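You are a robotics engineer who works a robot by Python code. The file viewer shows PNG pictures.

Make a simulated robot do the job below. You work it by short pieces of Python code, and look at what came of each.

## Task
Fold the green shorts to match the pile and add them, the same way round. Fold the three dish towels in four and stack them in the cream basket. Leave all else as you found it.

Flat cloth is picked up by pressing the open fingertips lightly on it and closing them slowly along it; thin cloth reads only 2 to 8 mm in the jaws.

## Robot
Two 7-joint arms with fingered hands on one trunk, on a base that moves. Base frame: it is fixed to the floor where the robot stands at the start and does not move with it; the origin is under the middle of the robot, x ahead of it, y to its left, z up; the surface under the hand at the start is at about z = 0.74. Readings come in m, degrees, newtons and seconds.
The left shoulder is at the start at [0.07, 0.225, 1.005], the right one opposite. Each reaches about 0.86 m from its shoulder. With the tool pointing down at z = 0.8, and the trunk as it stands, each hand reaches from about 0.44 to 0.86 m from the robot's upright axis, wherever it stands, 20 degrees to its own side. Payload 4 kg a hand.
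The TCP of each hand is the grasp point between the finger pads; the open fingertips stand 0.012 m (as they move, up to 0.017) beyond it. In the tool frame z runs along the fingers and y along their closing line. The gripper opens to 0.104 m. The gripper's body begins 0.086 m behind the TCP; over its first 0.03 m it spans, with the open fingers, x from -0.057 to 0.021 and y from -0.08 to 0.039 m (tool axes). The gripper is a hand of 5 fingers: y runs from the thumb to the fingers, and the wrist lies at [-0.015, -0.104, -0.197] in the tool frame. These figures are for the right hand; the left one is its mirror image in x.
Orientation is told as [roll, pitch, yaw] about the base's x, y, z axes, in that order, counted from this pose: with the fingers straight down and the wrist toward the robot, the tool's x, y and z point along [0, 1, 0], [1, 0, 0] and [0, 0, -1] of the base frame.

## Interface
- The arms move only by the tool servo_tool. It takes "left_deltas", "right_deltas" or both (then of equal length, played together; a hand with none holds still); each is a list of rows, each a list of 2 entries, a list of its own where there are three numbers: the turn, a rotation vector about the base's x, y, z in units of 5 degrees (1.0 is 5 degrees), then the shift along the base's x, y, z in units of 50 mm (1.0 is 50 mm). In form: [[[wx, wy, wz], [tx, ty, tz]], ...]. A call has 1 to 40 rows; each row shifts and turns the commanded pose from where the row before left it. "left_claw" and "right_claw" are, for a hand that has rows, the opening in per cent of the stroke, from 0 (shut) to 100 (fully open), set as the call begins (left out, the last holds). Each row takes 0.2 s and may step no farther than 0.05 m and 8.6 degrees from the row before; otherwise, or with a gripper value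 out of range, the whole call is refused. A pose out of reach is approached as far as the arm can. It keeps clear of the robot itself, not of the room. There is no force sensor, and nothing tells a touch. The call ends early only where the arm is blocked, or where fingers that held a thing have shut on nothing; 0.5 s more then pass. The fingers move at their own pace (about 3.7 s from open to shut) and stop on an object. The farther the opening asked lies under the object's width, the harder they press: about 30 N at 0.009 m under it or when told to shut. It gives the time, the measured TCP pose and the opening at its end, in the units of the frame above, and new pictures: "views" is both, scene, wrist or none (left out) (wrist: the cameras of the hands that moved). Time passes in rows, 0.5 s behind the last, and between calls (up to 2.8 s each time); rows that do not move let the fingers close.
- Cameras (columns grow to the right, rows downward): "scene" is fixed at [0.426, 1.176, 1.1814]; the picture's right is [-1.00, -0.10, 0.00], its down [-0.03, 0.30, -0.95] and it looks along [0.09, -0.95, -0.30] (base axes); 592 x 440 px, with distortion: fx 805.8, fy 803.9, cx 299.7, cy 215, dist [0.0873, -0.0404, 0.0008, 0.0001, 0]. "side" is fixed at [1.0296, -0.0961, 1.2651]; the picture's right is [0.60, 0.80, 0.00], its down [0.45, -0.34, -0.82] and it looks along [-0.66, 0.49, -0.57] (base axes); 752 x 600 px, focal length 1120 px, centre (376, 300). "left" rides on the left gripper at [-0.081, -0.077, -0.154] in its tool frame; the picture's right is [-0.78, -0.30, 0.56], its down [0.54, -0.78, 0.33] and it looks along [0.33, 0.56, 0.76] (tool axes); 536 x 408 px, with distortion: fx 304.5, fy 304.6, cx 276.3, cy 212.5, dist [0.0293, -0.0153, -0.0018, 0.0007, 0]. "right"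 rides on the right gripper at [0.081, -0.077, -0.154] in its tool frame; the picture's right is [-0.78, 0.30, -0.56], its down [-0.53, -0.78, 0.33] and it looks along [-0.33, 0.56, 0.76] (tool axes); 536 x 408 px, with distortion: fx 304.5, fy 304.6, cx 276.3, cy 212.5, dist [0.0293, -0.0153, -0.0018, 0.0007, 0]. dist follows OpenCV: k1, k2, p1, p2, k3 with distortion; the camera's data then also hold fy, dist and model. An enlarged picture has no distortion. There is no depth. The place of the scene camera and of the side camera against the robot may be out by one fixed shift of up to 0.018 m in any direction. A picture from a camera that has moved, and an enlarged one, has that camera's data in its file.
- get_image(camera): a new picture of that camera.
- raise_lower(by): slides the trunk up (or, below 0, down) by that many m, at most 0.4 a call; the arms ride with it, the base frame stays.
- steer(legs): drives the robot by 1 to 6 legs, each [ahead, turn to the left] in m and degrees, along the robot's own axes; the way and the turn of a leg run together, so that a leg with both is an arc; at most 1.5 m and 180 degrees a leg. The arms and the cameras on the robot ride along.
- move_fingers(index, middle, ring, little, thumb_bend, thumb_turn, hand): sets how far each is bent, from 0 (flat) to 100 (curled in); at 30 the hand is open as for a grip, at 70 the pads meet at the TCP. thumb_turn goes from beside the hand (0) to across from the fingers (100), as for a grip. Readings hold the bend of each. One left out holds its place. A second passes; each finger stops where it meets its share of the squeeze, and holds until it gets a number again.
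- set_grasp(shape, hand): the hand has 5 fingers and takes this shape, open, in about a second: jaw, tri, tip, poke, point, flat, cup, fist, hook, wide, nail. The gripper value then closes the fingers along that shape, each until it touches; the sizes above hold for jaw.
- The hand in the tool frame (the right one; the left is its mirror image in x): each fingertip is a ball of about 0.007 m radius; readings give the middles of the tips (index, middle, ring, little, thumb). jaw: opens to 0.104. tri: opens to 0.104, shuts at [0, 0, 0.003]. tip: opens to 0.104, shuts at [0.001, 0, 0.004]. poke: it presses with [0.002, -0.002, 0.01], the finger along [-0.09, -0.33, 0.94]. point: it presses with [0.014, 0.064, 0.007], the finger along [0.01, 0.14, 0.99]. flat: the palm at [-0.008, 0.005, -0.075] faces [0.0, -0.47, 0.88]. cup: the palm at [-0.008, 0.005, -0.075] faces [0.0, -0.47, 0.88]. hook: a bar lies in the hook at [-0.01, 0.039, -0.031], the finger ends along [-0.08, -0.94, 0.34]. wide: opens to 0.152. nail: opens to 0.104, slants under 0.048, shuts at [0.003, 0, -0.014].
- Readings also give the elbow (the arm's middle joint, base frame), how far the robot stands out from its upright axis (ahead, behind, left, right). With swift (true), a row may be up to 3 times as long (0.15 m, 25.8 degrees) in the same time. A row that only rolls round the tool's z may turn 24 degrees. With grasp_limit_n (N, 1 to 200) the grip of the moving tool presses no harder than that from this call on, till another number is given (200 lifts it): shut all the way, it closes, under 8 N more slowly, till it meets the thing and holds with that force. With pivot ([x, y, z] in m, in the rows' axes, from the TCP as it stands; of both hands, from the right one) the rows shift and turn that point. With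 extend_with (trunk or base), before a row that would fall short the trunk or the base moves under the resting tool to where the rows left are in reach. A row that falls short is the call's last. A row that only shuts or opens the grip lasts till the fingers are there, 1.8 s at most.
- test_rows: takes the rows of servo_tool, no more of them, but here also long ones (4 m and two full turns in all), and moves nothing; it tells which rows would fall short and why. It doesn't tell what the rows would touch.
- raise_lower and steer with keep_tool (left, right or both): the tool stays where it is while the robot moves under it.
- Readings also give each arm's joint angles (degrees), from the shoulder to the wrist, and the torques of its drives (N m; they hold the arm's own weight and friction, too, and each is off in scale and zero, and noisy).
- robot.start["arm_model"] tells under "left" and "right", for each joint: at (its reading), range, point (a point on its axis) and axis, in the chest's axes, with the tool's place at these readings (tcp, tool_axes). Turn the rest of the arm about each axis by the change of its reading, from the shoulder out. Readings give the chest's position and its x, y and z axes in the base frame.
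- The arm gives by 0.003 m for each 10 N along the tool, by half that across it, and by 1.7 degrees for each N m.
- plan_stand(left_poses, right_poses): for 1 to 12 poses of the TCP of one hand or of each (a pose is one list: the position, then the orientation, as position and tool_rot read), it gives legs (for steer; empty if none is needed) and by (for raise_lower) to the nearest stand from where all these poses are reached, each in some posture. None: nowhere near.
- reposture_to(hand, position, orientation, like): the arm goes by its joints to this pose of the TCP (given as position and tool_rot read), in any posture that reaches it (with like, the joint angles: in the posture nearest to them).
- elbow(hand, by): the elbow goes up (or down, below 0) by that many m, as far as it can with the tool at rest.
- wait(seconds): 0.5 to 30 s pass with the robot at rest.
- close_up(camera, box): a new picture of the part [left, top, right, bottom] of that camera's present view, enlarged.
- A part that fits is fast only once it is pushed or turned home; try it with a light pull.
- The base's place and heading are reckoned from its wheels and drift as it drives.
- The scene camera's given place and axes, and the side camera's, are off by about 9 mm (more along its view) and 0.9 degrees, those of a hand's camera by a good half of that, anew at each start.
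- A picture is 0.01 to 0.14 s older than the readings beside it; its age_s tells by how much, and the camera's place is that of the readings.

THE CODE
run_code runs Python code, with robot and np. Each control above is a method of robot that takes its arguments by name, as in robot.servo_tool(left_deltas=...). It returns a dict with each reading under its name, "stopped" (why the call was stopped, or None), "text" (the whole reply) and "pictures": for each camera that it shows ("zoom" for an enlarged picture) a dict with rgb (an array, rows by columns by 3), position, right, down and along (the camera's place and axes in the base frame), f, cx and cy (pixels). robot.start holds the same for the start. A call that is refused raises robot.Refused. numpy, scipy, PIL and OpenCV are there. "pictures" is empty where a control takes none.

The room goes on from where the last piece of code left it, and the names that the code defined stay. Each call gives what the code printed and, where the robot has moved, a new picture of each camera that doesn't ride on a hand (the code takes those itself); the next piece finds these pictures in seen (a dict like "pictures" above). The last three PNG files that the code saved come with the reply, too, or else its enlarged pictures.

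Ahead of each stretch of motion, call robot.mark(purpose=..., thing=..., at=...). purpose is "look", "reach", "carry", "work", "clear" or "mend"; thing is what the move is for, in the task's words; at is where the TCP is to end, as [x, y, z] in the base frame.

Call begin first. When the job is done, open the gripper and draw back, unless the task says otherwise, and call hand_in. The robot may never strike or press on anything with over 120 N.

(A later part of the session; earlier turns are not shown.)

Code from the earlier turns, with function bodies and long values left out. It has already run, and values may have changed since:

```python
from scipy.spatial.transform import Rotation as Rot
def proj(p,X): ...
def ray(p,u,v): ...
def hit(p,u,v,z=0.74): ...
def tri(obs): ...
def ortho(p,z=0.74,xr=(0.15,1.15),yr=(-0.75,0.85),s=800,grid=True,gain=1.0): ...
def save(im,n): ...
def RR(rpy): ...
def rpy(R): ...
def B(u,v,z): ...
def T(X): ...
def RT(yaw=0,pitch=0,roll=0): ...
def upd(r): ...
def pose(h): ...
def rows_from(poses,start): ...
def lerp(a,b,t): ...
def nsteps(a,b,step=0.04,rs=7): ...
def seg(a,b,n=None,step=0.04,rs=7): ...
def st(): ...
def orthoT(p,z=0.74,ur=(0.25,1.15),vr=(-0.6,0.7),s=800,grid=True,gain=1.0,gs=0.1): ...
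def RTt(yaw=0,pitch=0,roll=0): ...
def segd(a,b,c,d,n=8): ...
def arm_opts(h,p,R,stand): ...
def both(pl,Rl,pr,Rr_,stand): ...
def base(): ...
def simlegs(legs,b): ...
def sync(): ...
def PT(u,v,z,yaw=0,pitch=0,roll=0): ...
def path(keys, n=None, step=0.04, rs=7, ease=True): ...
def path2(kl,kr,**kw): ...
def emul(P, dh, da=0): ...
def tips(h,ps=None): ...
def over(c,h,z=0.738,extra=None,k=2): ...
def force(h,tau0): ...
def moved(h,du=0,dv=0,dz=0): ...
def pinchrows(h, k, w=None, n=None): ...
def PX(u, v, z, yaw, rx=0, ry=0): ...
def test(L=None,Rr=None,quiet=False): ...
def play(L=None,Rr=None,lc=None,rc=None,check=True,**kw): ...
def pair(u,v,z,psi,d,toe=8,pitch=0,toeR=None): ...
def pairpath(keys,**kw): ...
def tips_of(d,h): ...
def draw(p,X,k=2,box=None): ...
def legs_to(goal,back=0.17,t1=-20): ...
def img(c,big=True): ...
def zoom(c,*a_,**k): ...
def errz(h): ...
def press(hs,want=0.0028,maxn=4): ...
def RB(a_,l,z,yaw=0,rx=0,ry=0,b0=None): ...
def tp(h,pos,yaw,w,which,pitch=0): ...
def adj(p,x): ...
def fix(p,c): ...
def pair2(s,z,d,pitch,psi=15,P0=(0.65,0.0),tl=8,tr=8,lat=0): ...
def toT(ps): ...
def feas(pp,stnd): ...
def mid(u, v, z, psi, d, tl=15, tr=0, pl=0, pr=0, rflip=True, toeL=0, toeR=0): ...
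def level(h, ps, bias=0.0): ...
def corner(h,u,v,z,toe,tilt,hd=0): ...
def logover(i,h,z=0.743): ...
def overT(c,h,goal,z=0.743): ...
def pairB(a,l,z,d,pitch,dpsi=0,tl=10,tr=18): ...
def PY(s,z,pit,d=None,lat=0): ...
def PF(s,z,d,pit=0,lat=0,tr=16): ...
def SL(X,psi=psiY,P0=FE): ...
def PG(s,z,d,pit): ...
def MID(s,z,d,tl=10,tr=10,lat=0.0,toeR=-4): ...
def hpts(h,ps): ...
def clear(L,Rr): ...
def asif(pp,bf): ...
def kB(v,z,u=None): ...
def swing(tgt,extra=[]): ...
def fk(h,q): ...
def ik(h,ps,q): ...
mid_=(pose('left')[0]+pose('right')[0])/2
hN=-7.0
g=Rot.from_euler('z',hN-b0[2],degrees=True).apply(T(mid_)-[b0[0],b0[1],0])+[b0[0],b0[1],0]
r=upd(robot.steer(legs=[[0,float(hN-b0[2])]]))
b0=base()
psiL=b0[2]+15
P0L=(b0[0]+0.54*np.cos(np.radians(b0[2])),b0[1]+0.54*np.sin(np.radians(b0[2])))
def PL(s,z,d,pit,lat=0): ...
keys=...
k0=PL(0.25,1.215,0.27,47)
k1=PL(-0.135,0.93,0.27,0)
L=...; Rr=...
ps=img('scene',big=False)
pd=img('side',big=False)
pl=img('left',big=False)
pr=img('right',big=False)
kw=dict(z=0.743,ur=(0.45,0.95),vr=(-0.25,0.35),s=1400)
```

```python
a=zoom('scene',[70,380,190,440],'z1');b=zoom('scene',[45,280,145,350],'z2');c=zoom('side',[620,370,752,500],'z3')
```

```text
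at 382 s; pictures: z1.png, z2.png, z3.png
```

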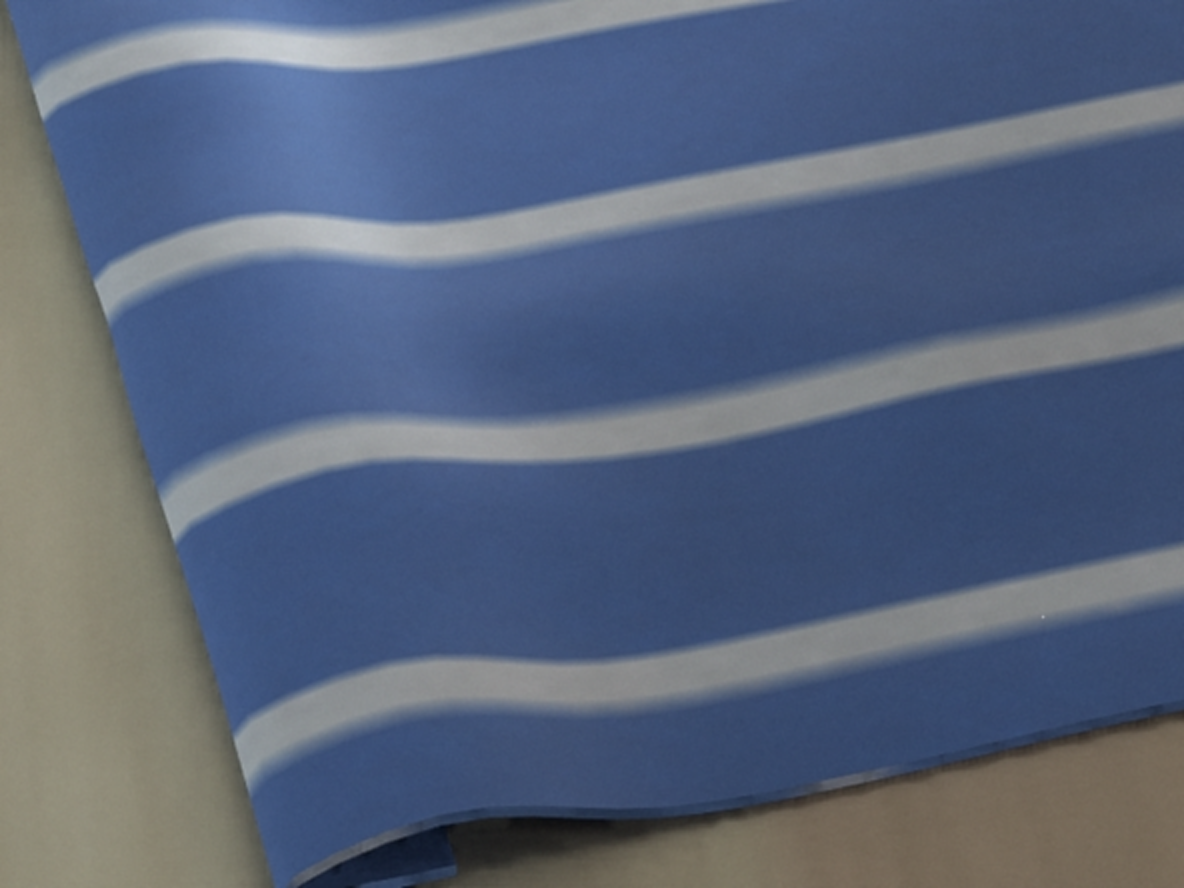

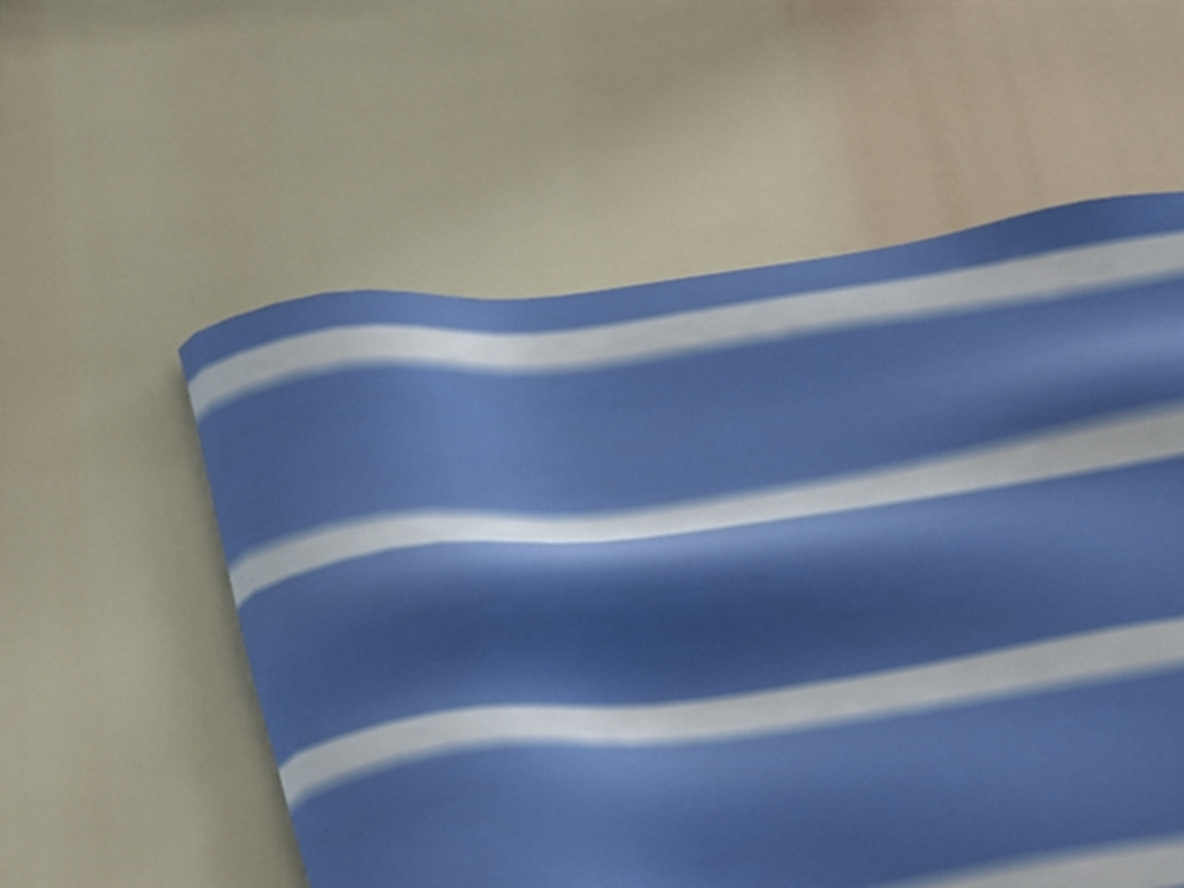

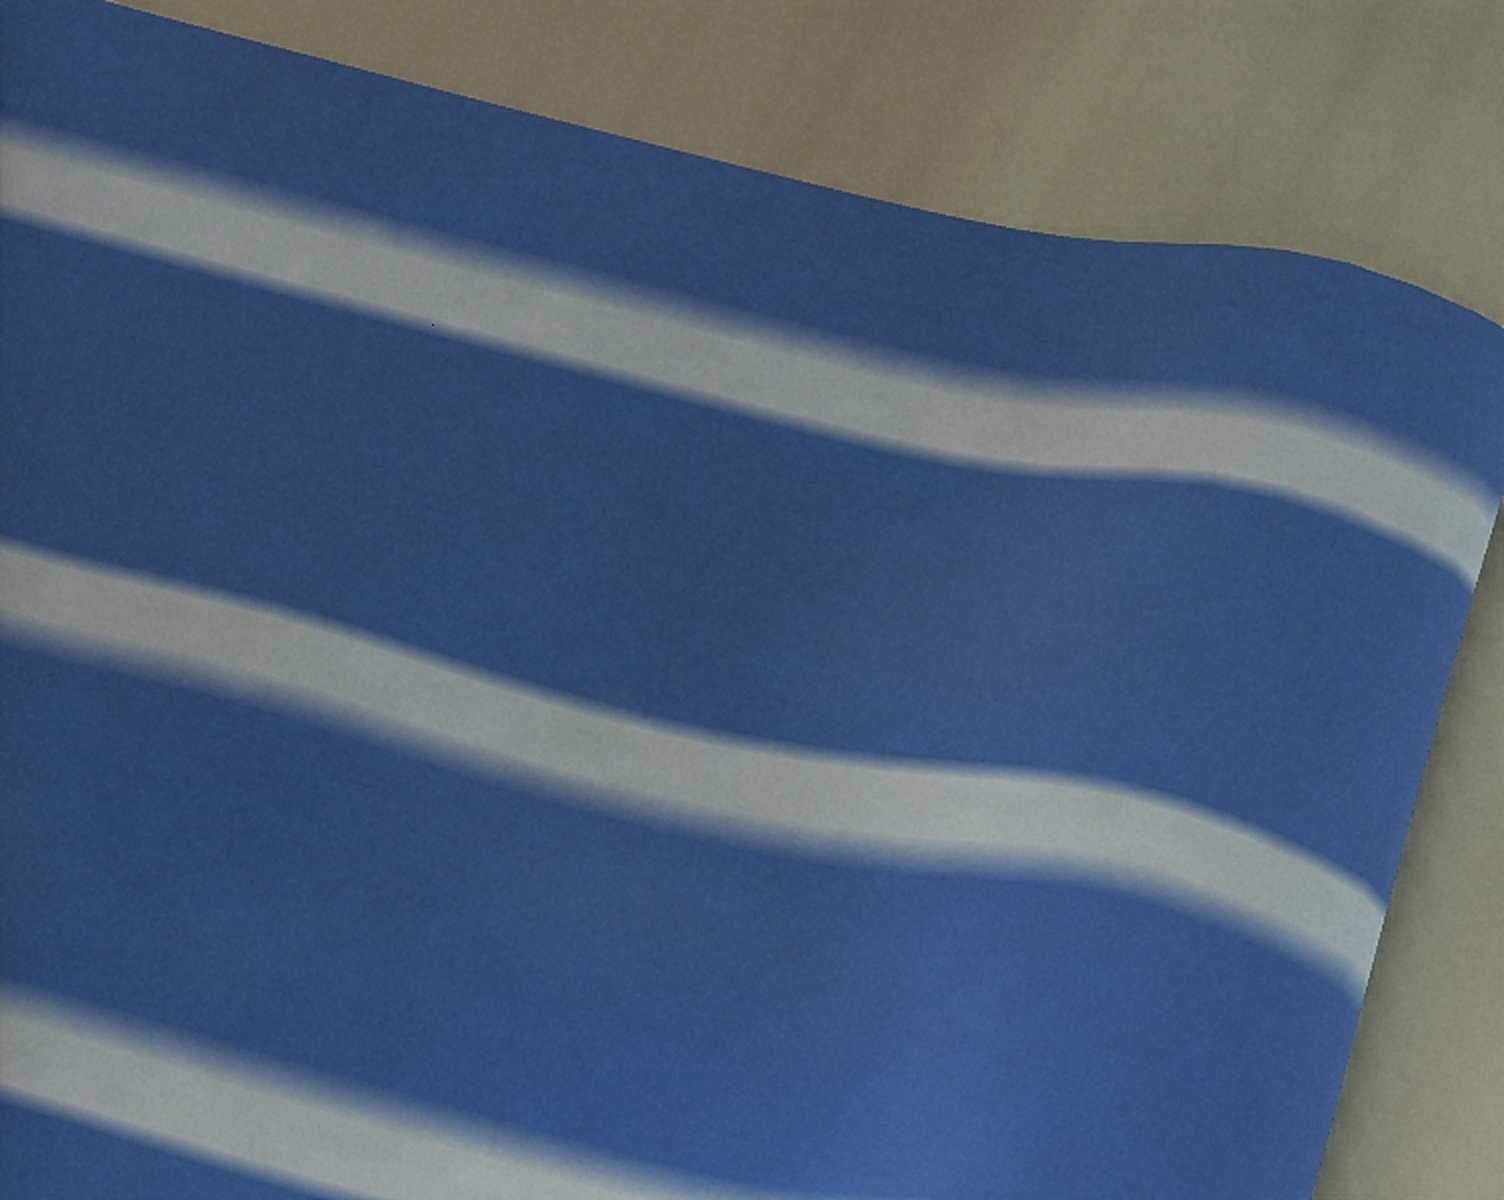

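```python
k0=PL(0.255,1.214,0.27,47)
robot.mark(purpose='mend',thing='blue dish towel',at=[float(x) for x in (k0[0][0]+k0[1][0])/2])
L,Rr=pairpath([PL(-0.085,0.965,0.27,10),PL(0.01,1.035,0.27,25),PL(0.12,1.125,0.27,40),PL(0.20,1.195,0.27,46),PL(0.24,1.212,0.27,47),k0],step=0.032,rs=6)
print(len(L));play(L,Rr)
ps=img('scene',big=False)
a=zoom('scene',[0,280,130,440],'z1')
```

```text
18
left T [0.8771 0.1802 1.2138] rpy [  8.  -46.5  -3.6] w 0.0 err [-0.   0.4 -0.2] q [96.6, 36.9, -89.3, 91.2, 14.3, -65.6, 76.6] elb [0.5  0.44 1.25]
right T [ 0.9129 -0.0864  1.2136] rpy [ -8.6 -46.5  19.4] w 0.0 err [ 0.6  1.4 -0.4] q [93.2, 23.5, -84.7, 64.8, 31.1, -25.3, 52.6] elb [ 0.44 -0.3   1.24]
t 387.1 chest [0.106 0.085 1.216]
at 388 s; pictures: scene, side, z1.png
```

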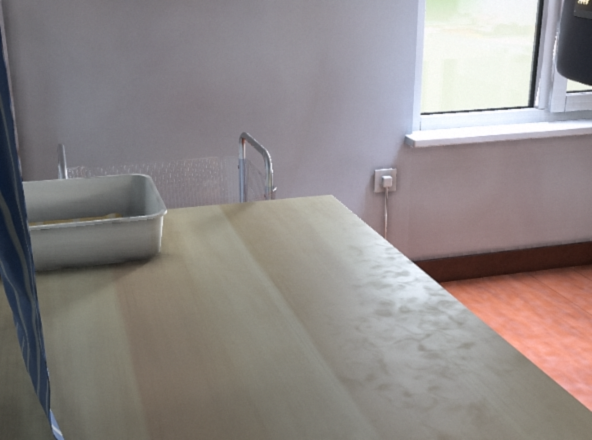

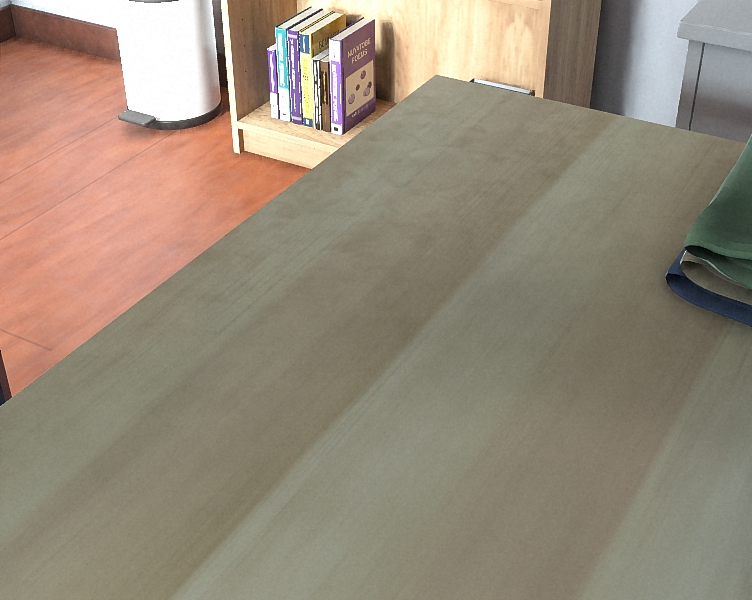

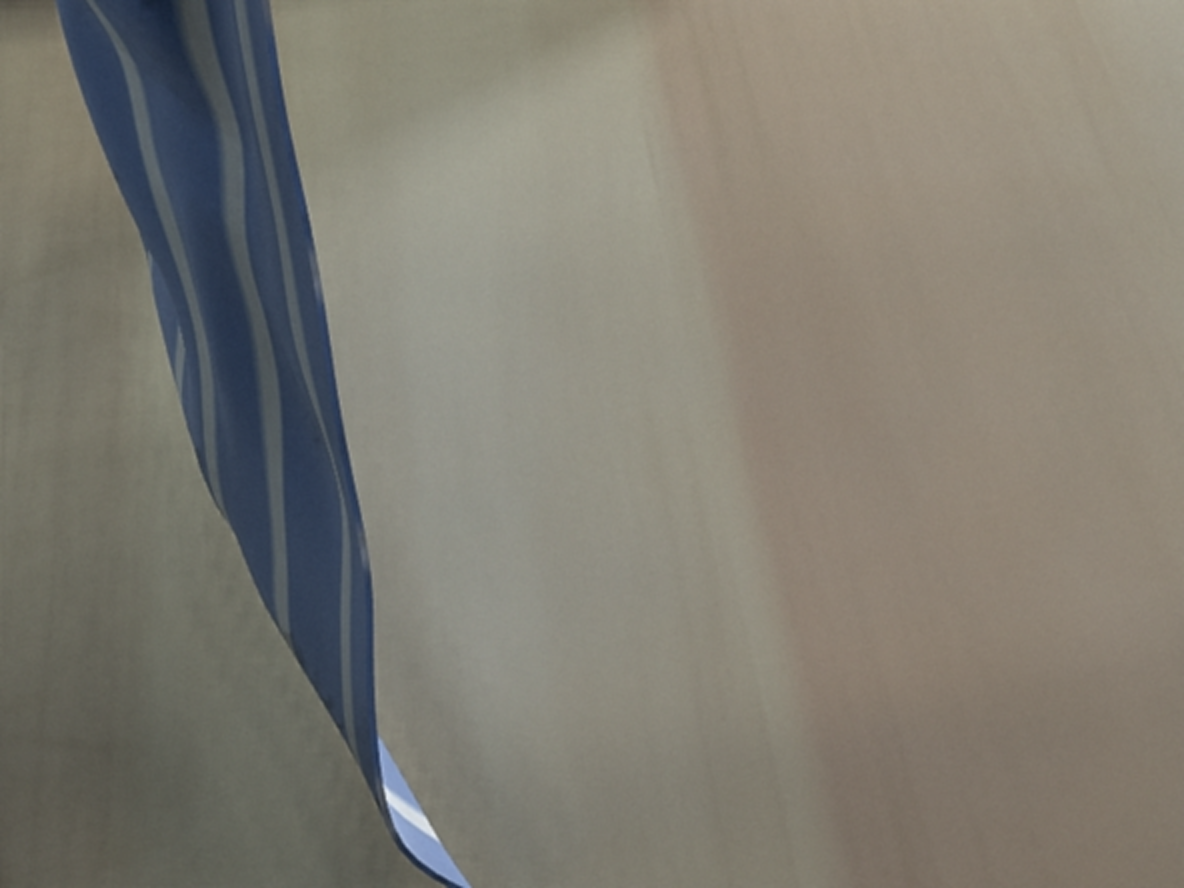

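```python
def hitv(p,x,y,v):
    d=T(ray(p,x,y));o=T(p['position']);return o+d*(v-o[1])/d[1]
for px in [(372,600),(380,790),(402,848),(465,887)]: print(hitv(a,*px,0.208).round(4))
b=zoom('scene',[20,385,95,440],'z2')
pl=img('left',big=False);pr=img('right',big=False)
save(np.hstack([pl['rgb'],pr['rgb']]),'hands')
# mirrored lay: feasibility
for keys in ([PL(0.1,1.225,0.27,46),PL(-0.03,1.225,0.27,44),PL(-0.07,1.215,0.27,42)],
             [PL(0.1,1.225,0.27,46),PL(-0.05,1.215,0.27,42),PL(0.05,1.12,0.27,38),PL(0.16,1.02,0.27,35),PL(0.23,0.95,0.27,35),PL(0.1,0.9,0.27,30),PL(0,0.84,0.27,25),PL(-0.04,0.80,0.27,25),PL(-0.04,0.765,0.27,25)]):
    L,Rr=pairpath(keys,step=0.04,rs=6);print(len(L),test(L,Rr))
```

```text
[0.8602 0.208  0.8113]
[0.8621 0.208  0.7755]
[0.8595 0.208  0.7638]
[0.8499 0.208  0.7543]
left hand would fall short: row 10 (row 10: joint 4, 6 at its end (1 is at the shoulder); short by 0.014 m and 0.0 degrees; the last pose is in reach with the trunk moved by -0.05 m; with extend_with the robot looks for a place from which the rows are in reach)
10 False
every row is in reach
32 True
at 390 s; pictures: scene, side, z2.png, hands.png
```

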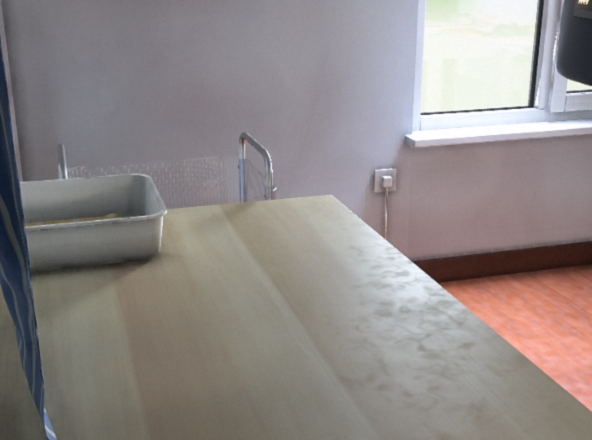

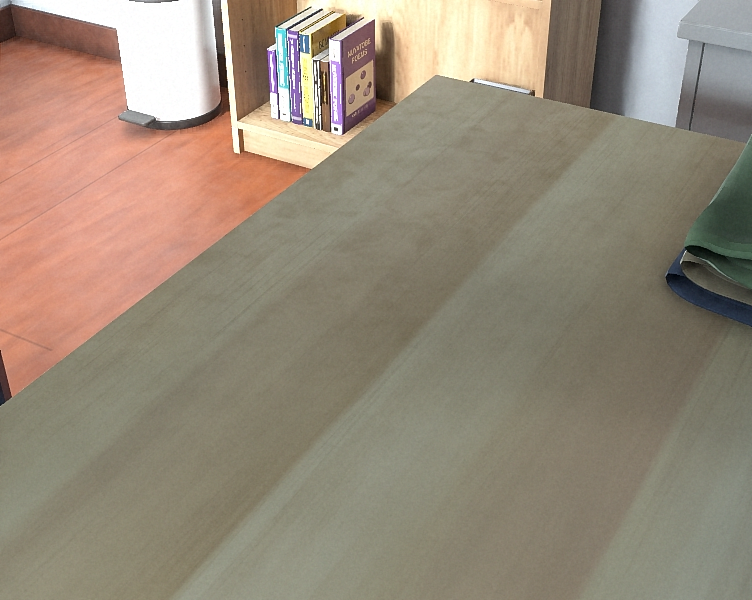

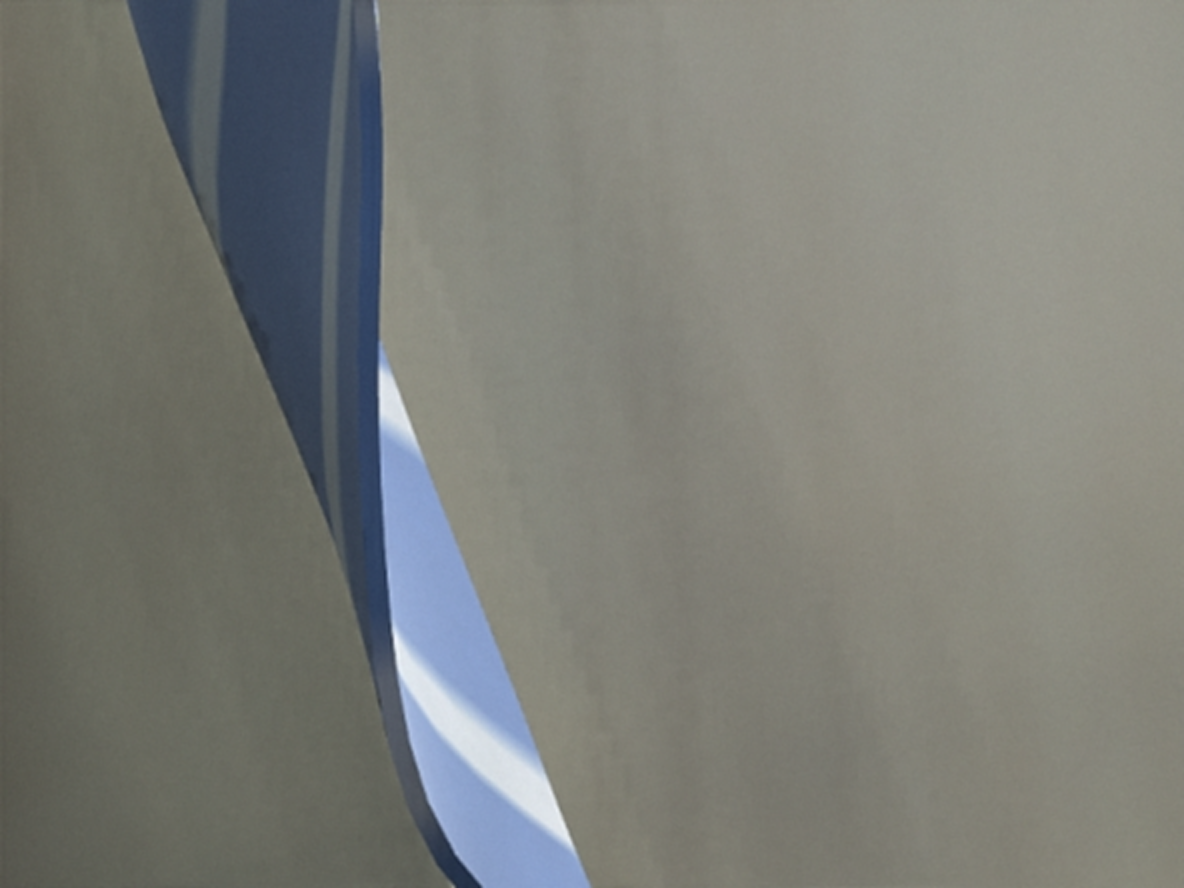

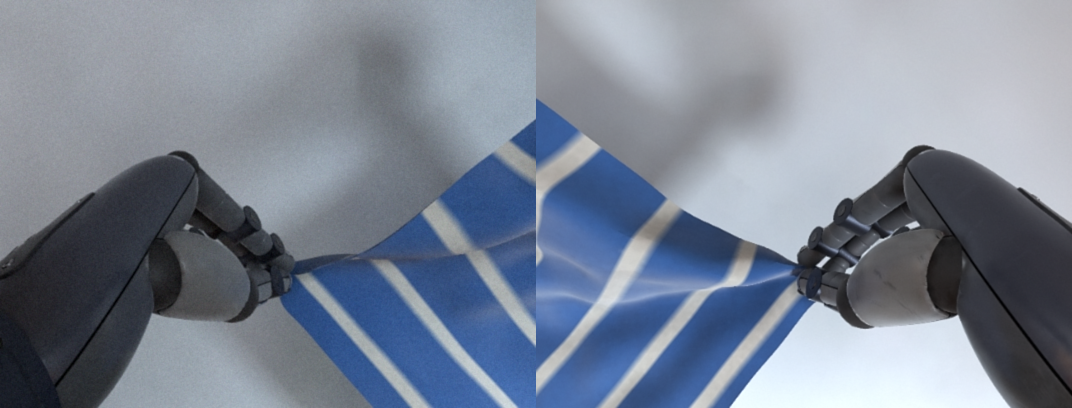

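```python
k0=PL(-0.04,1.211,0.27,42)
robot.mark(purpose='mend',thing='blue dish towel',at=[float(x) for x in (k0[0][0]+k0[1][0])/2])
ss=[0.243,0.22,0.19,0.155,0.12,0.085,0.05,0.02,-0.005,-0.022,-0.034,-0.04]
ks=[PL(s,1.214+0.008*np.sin(np.pi*(0.255-s)/0.295)-0.003*(0.255-s)/0.295,0.27,47-5*(0.255-s)/0.295) for s in ss]
play([k[0] for k in ks],[k[1] for k in ks])
ps=img('scene',big=False);pd=img('side',big=False)
a=zoom('scene',[240,270,400,410],'z1')
```

```text
left T [0.5843 0.1417 1.2111] rpy [  6.9 -41.5  -3.1] w 0.0 err [-0.3  0.4  0.1] q [111.7, 34.2, -89.9, 142.7, 36.6, -115.0, 97.7] elb [0.49 0.43 1.32]
right T [ 0.6199 -0.1264  1.2115] rpy [ -7.3 -41.3  18.3] w 0.0 err [ 0.  -0.1  0.5] q [94.9, 62.9, -77.9, 134.5, 34.0, -57.1, 64.4] elb [ 0.27 -0.45  1.23]
t 393.7 chest [0.105 0.085 1.214]
at 394 s; pictures: scene, side, z1.png
```

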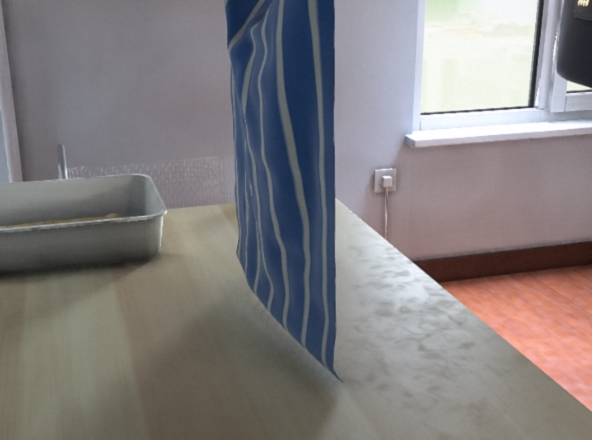

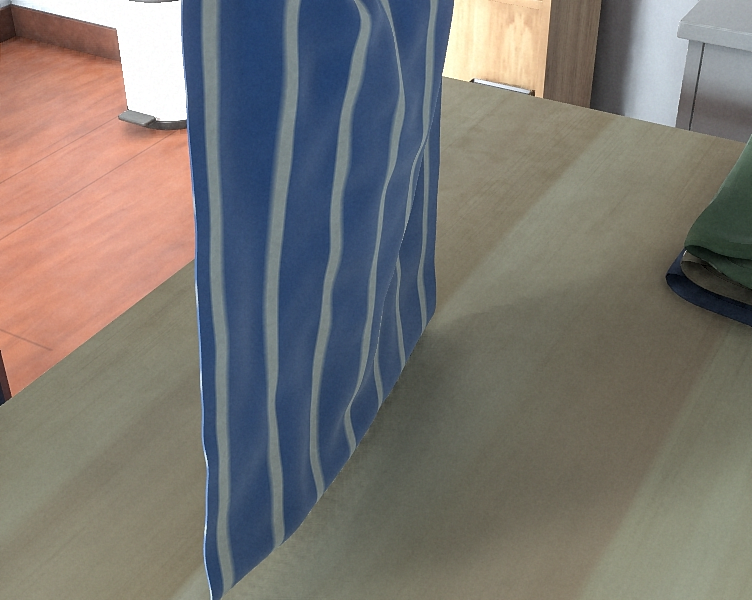

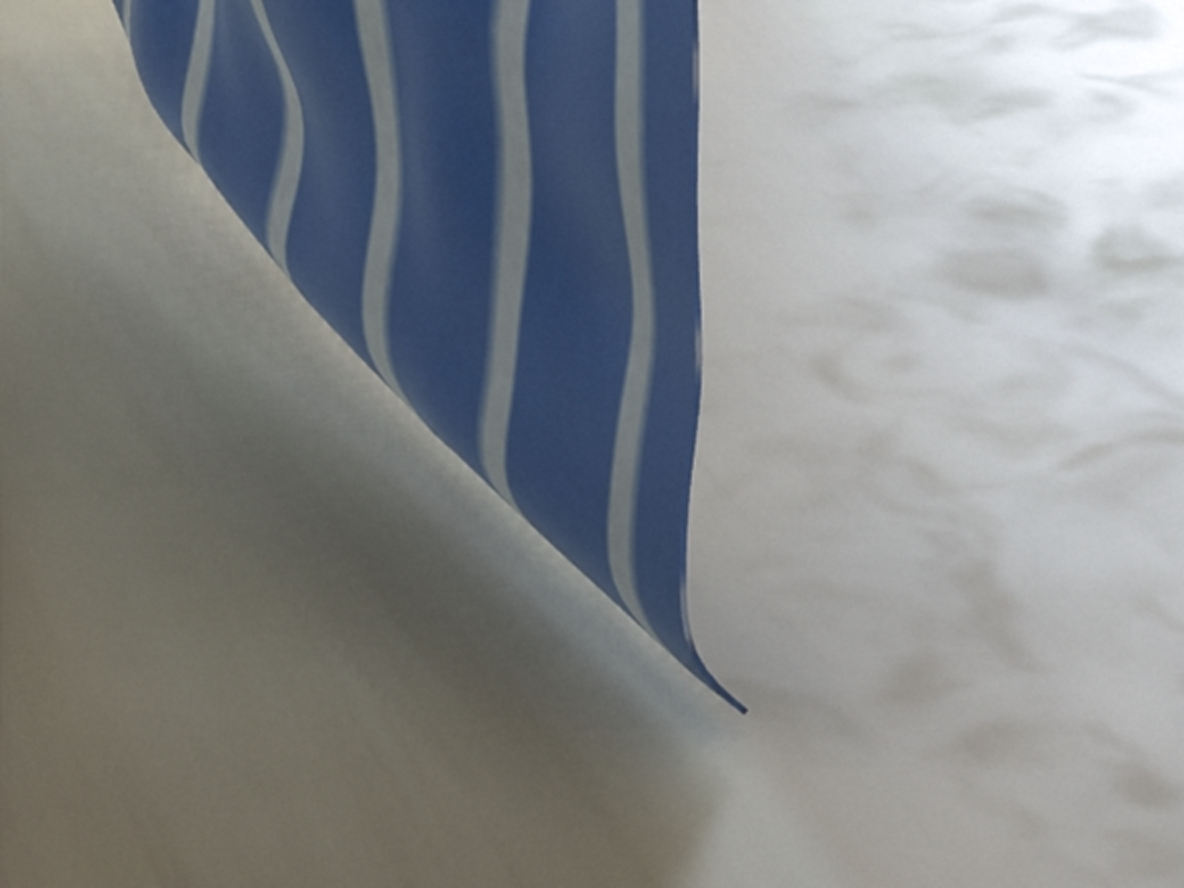

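```python
k1=PL(0.235,0.95,0.27,32)
robot.mark(purpose='work',thing='blue dish towel',at=[float(x) for x in (k1[0][0]+k1[1][0])/2])
L,Rr=pairpath([PL(-0.018,1.188,0.27,42),PL(0.028,1.147,0.27,41),PL(0.10,1.082,0.27,38),PL(0.18,1.005,0.27,35),k1],step=0.023,rs=5)
print(len(L));play(L,Rr)
def look(kw=dict(z=0.743,ur=(0.45,0.95),vr=(-0.25,0.35),s=1400)):
    global ps,pd,pl,pr
    ps=img('scene',big=False);pd=img('side',big=False);pl=img('left',big=False);pr=img('right',big=False)
    save(np.hstack([pl['rgb'],pr['rgb']]),'hands')
    save(np.hstack([orthoT(pd,**kw),orthoT(ps,**kw)]),'o1');save(np.hstack([orthoT(pl,**kw),orthoT(pr,**kw)]),'o2')
look()
```

```text
19
left T [0.8577 0.1775 0.9496] rpy [  5.  -31.5  -2.1] w 0.0 err [ 0.4  0.3 -0.4] q [86.7, 32.0, -112.2, 85.1, 10.1, -58.0, 101.2] elb [0.51 0.42 1.19]
right T [ 0.893  -0.0896  0.9494] rpy [ -5.1 -31.6  17.1] w 0.0 err [ 0.5  0.9 -0.6] q [75.5, 20.2, -91.5, 57.1, 20.6, -19.1, 62.0] elb [ 0.44 -0.28  1.14]
t 398.8 chest [0.106 0.085 1.215]
at 400 s; pictures: scene, side, hands.png, o1.png, o2.png
```

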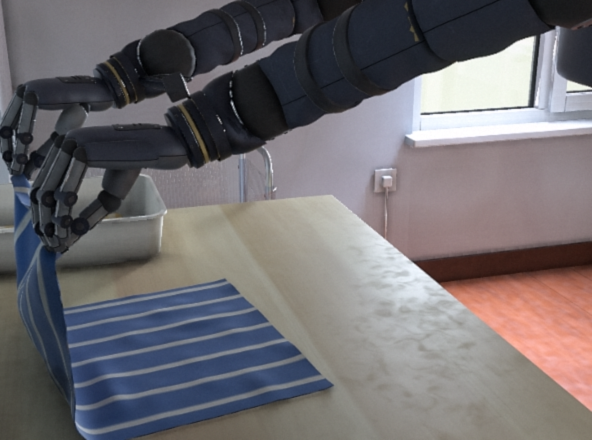

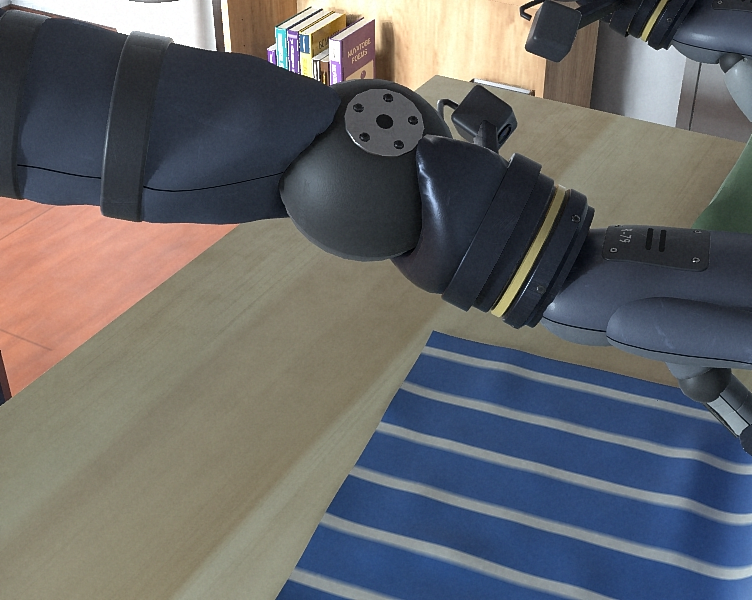

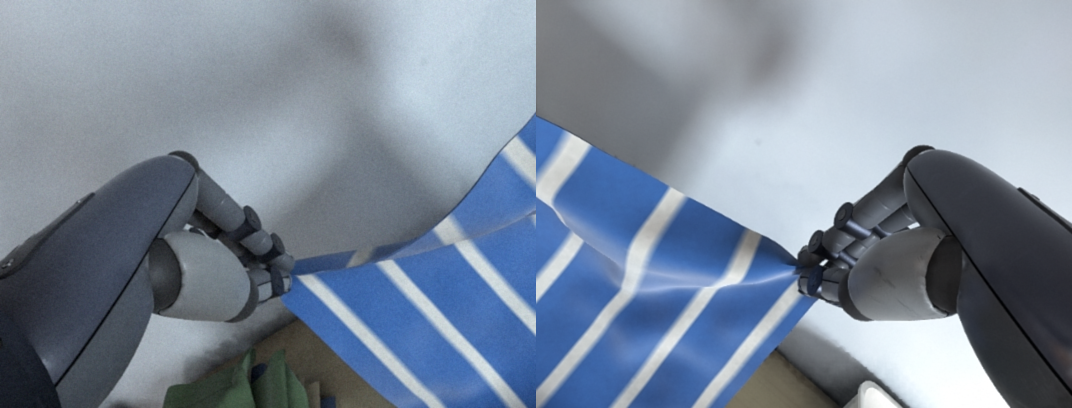

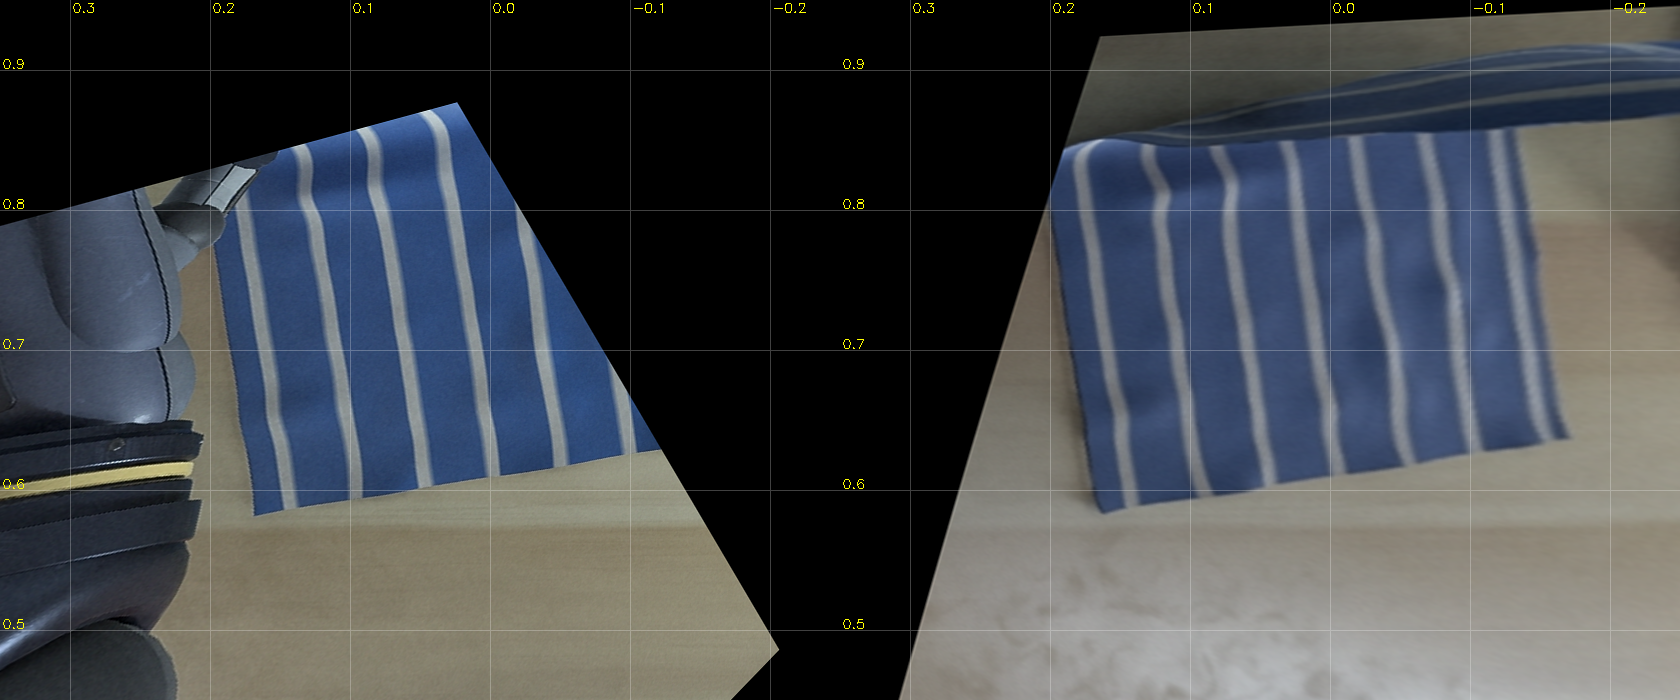

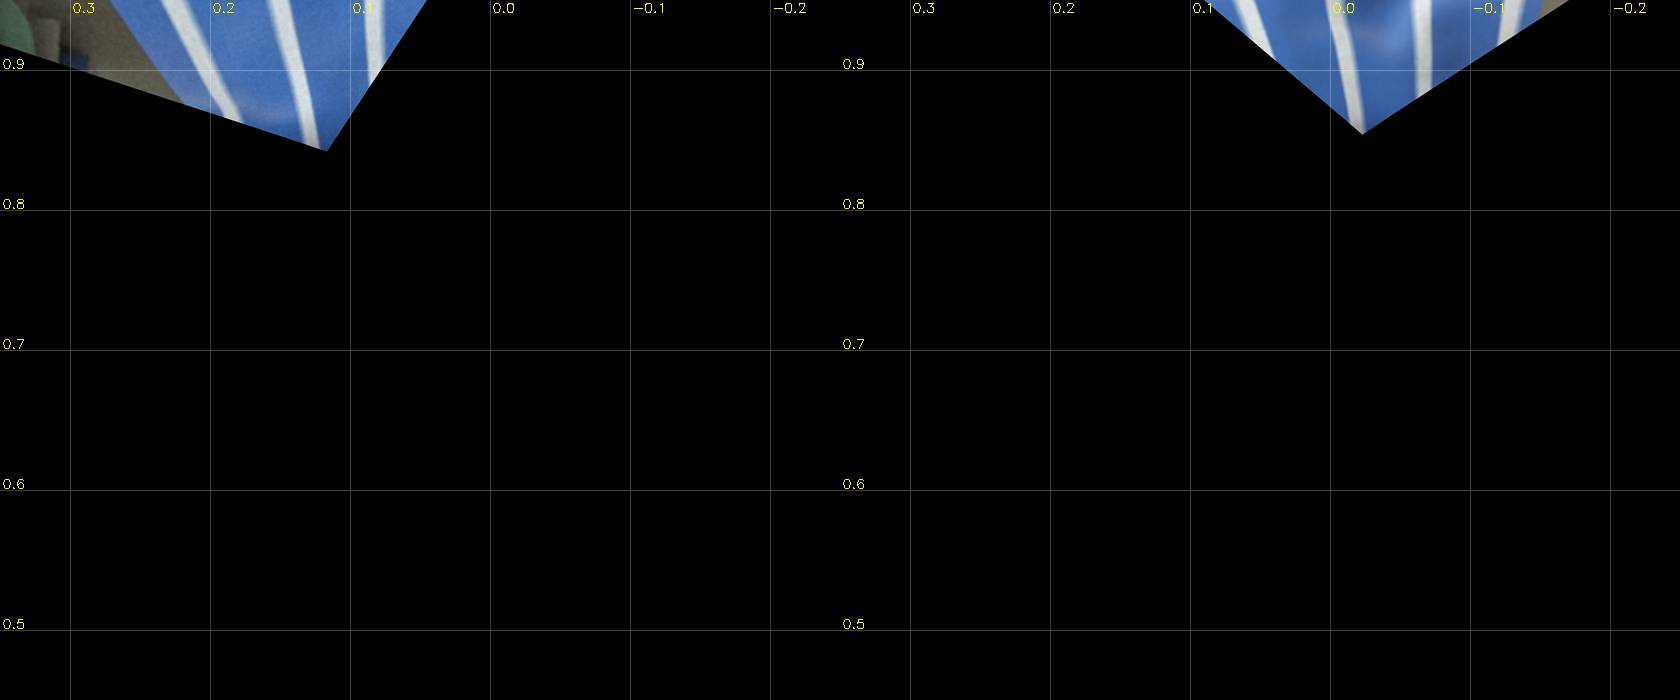

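```python
NE=(0.6095,0.0);psiN=8.5
def PN(s,z,d,pit,lat=0.0,tl=8,tr=8): return pair2(s,z,d,pit,psi=psiN,P0=NE,tl=tl,tr=tr,lat=lat)
def SN(X): return SL(X,psiN,NE)
k1=PN(0.046,0.803,0.274,22)
robot.mark(purpose='work',thing='blue dish towel',at=[float(x) for x in (k1[0][0]+k1[1][0])/2])
L,Rr=pairpath([PN(0.24,0.945,0.27,31),PN(0.175,0.92,0.272,29),PN(0.112,0.876,0.273,26),PN(0.072,0.836,0.274,24),k1],step=0.022,rs=5)
print(len(L));play(L,Rr)
ps=img('scene');pd=img('side');pl=img('left',big=False);pr=img('right',big=False)
save(np.hstack([pl['rgb'],pr['rgb']]),'hands')
```

```text
15
left T [0.6344 0.1435 0.8029] rpy [  3.3 -21.9  -0.3] w 0.0 err [-0.4  1.2 -0.1] q [69.2, 30.7, -118.3, 109.6, -0.7, -85.6, 116.2] elb [0.49 0.42 1.1 ]
right T [ 0.6755 -0.1284  0.8031] rpy [ -3.2 -21.9  17.1] w 0.0 err [0.2 0.3 0.1] q [52.3, 44.9, -87.4, 96.8, -4.0, -33.5, 75.8] elb [ 0.31 -0.39  1.06]
t 404.0 chest [0.105 0.085 1.214]
at 404 s; pictures: scene, side, scene.png, side.png, hands.png
```

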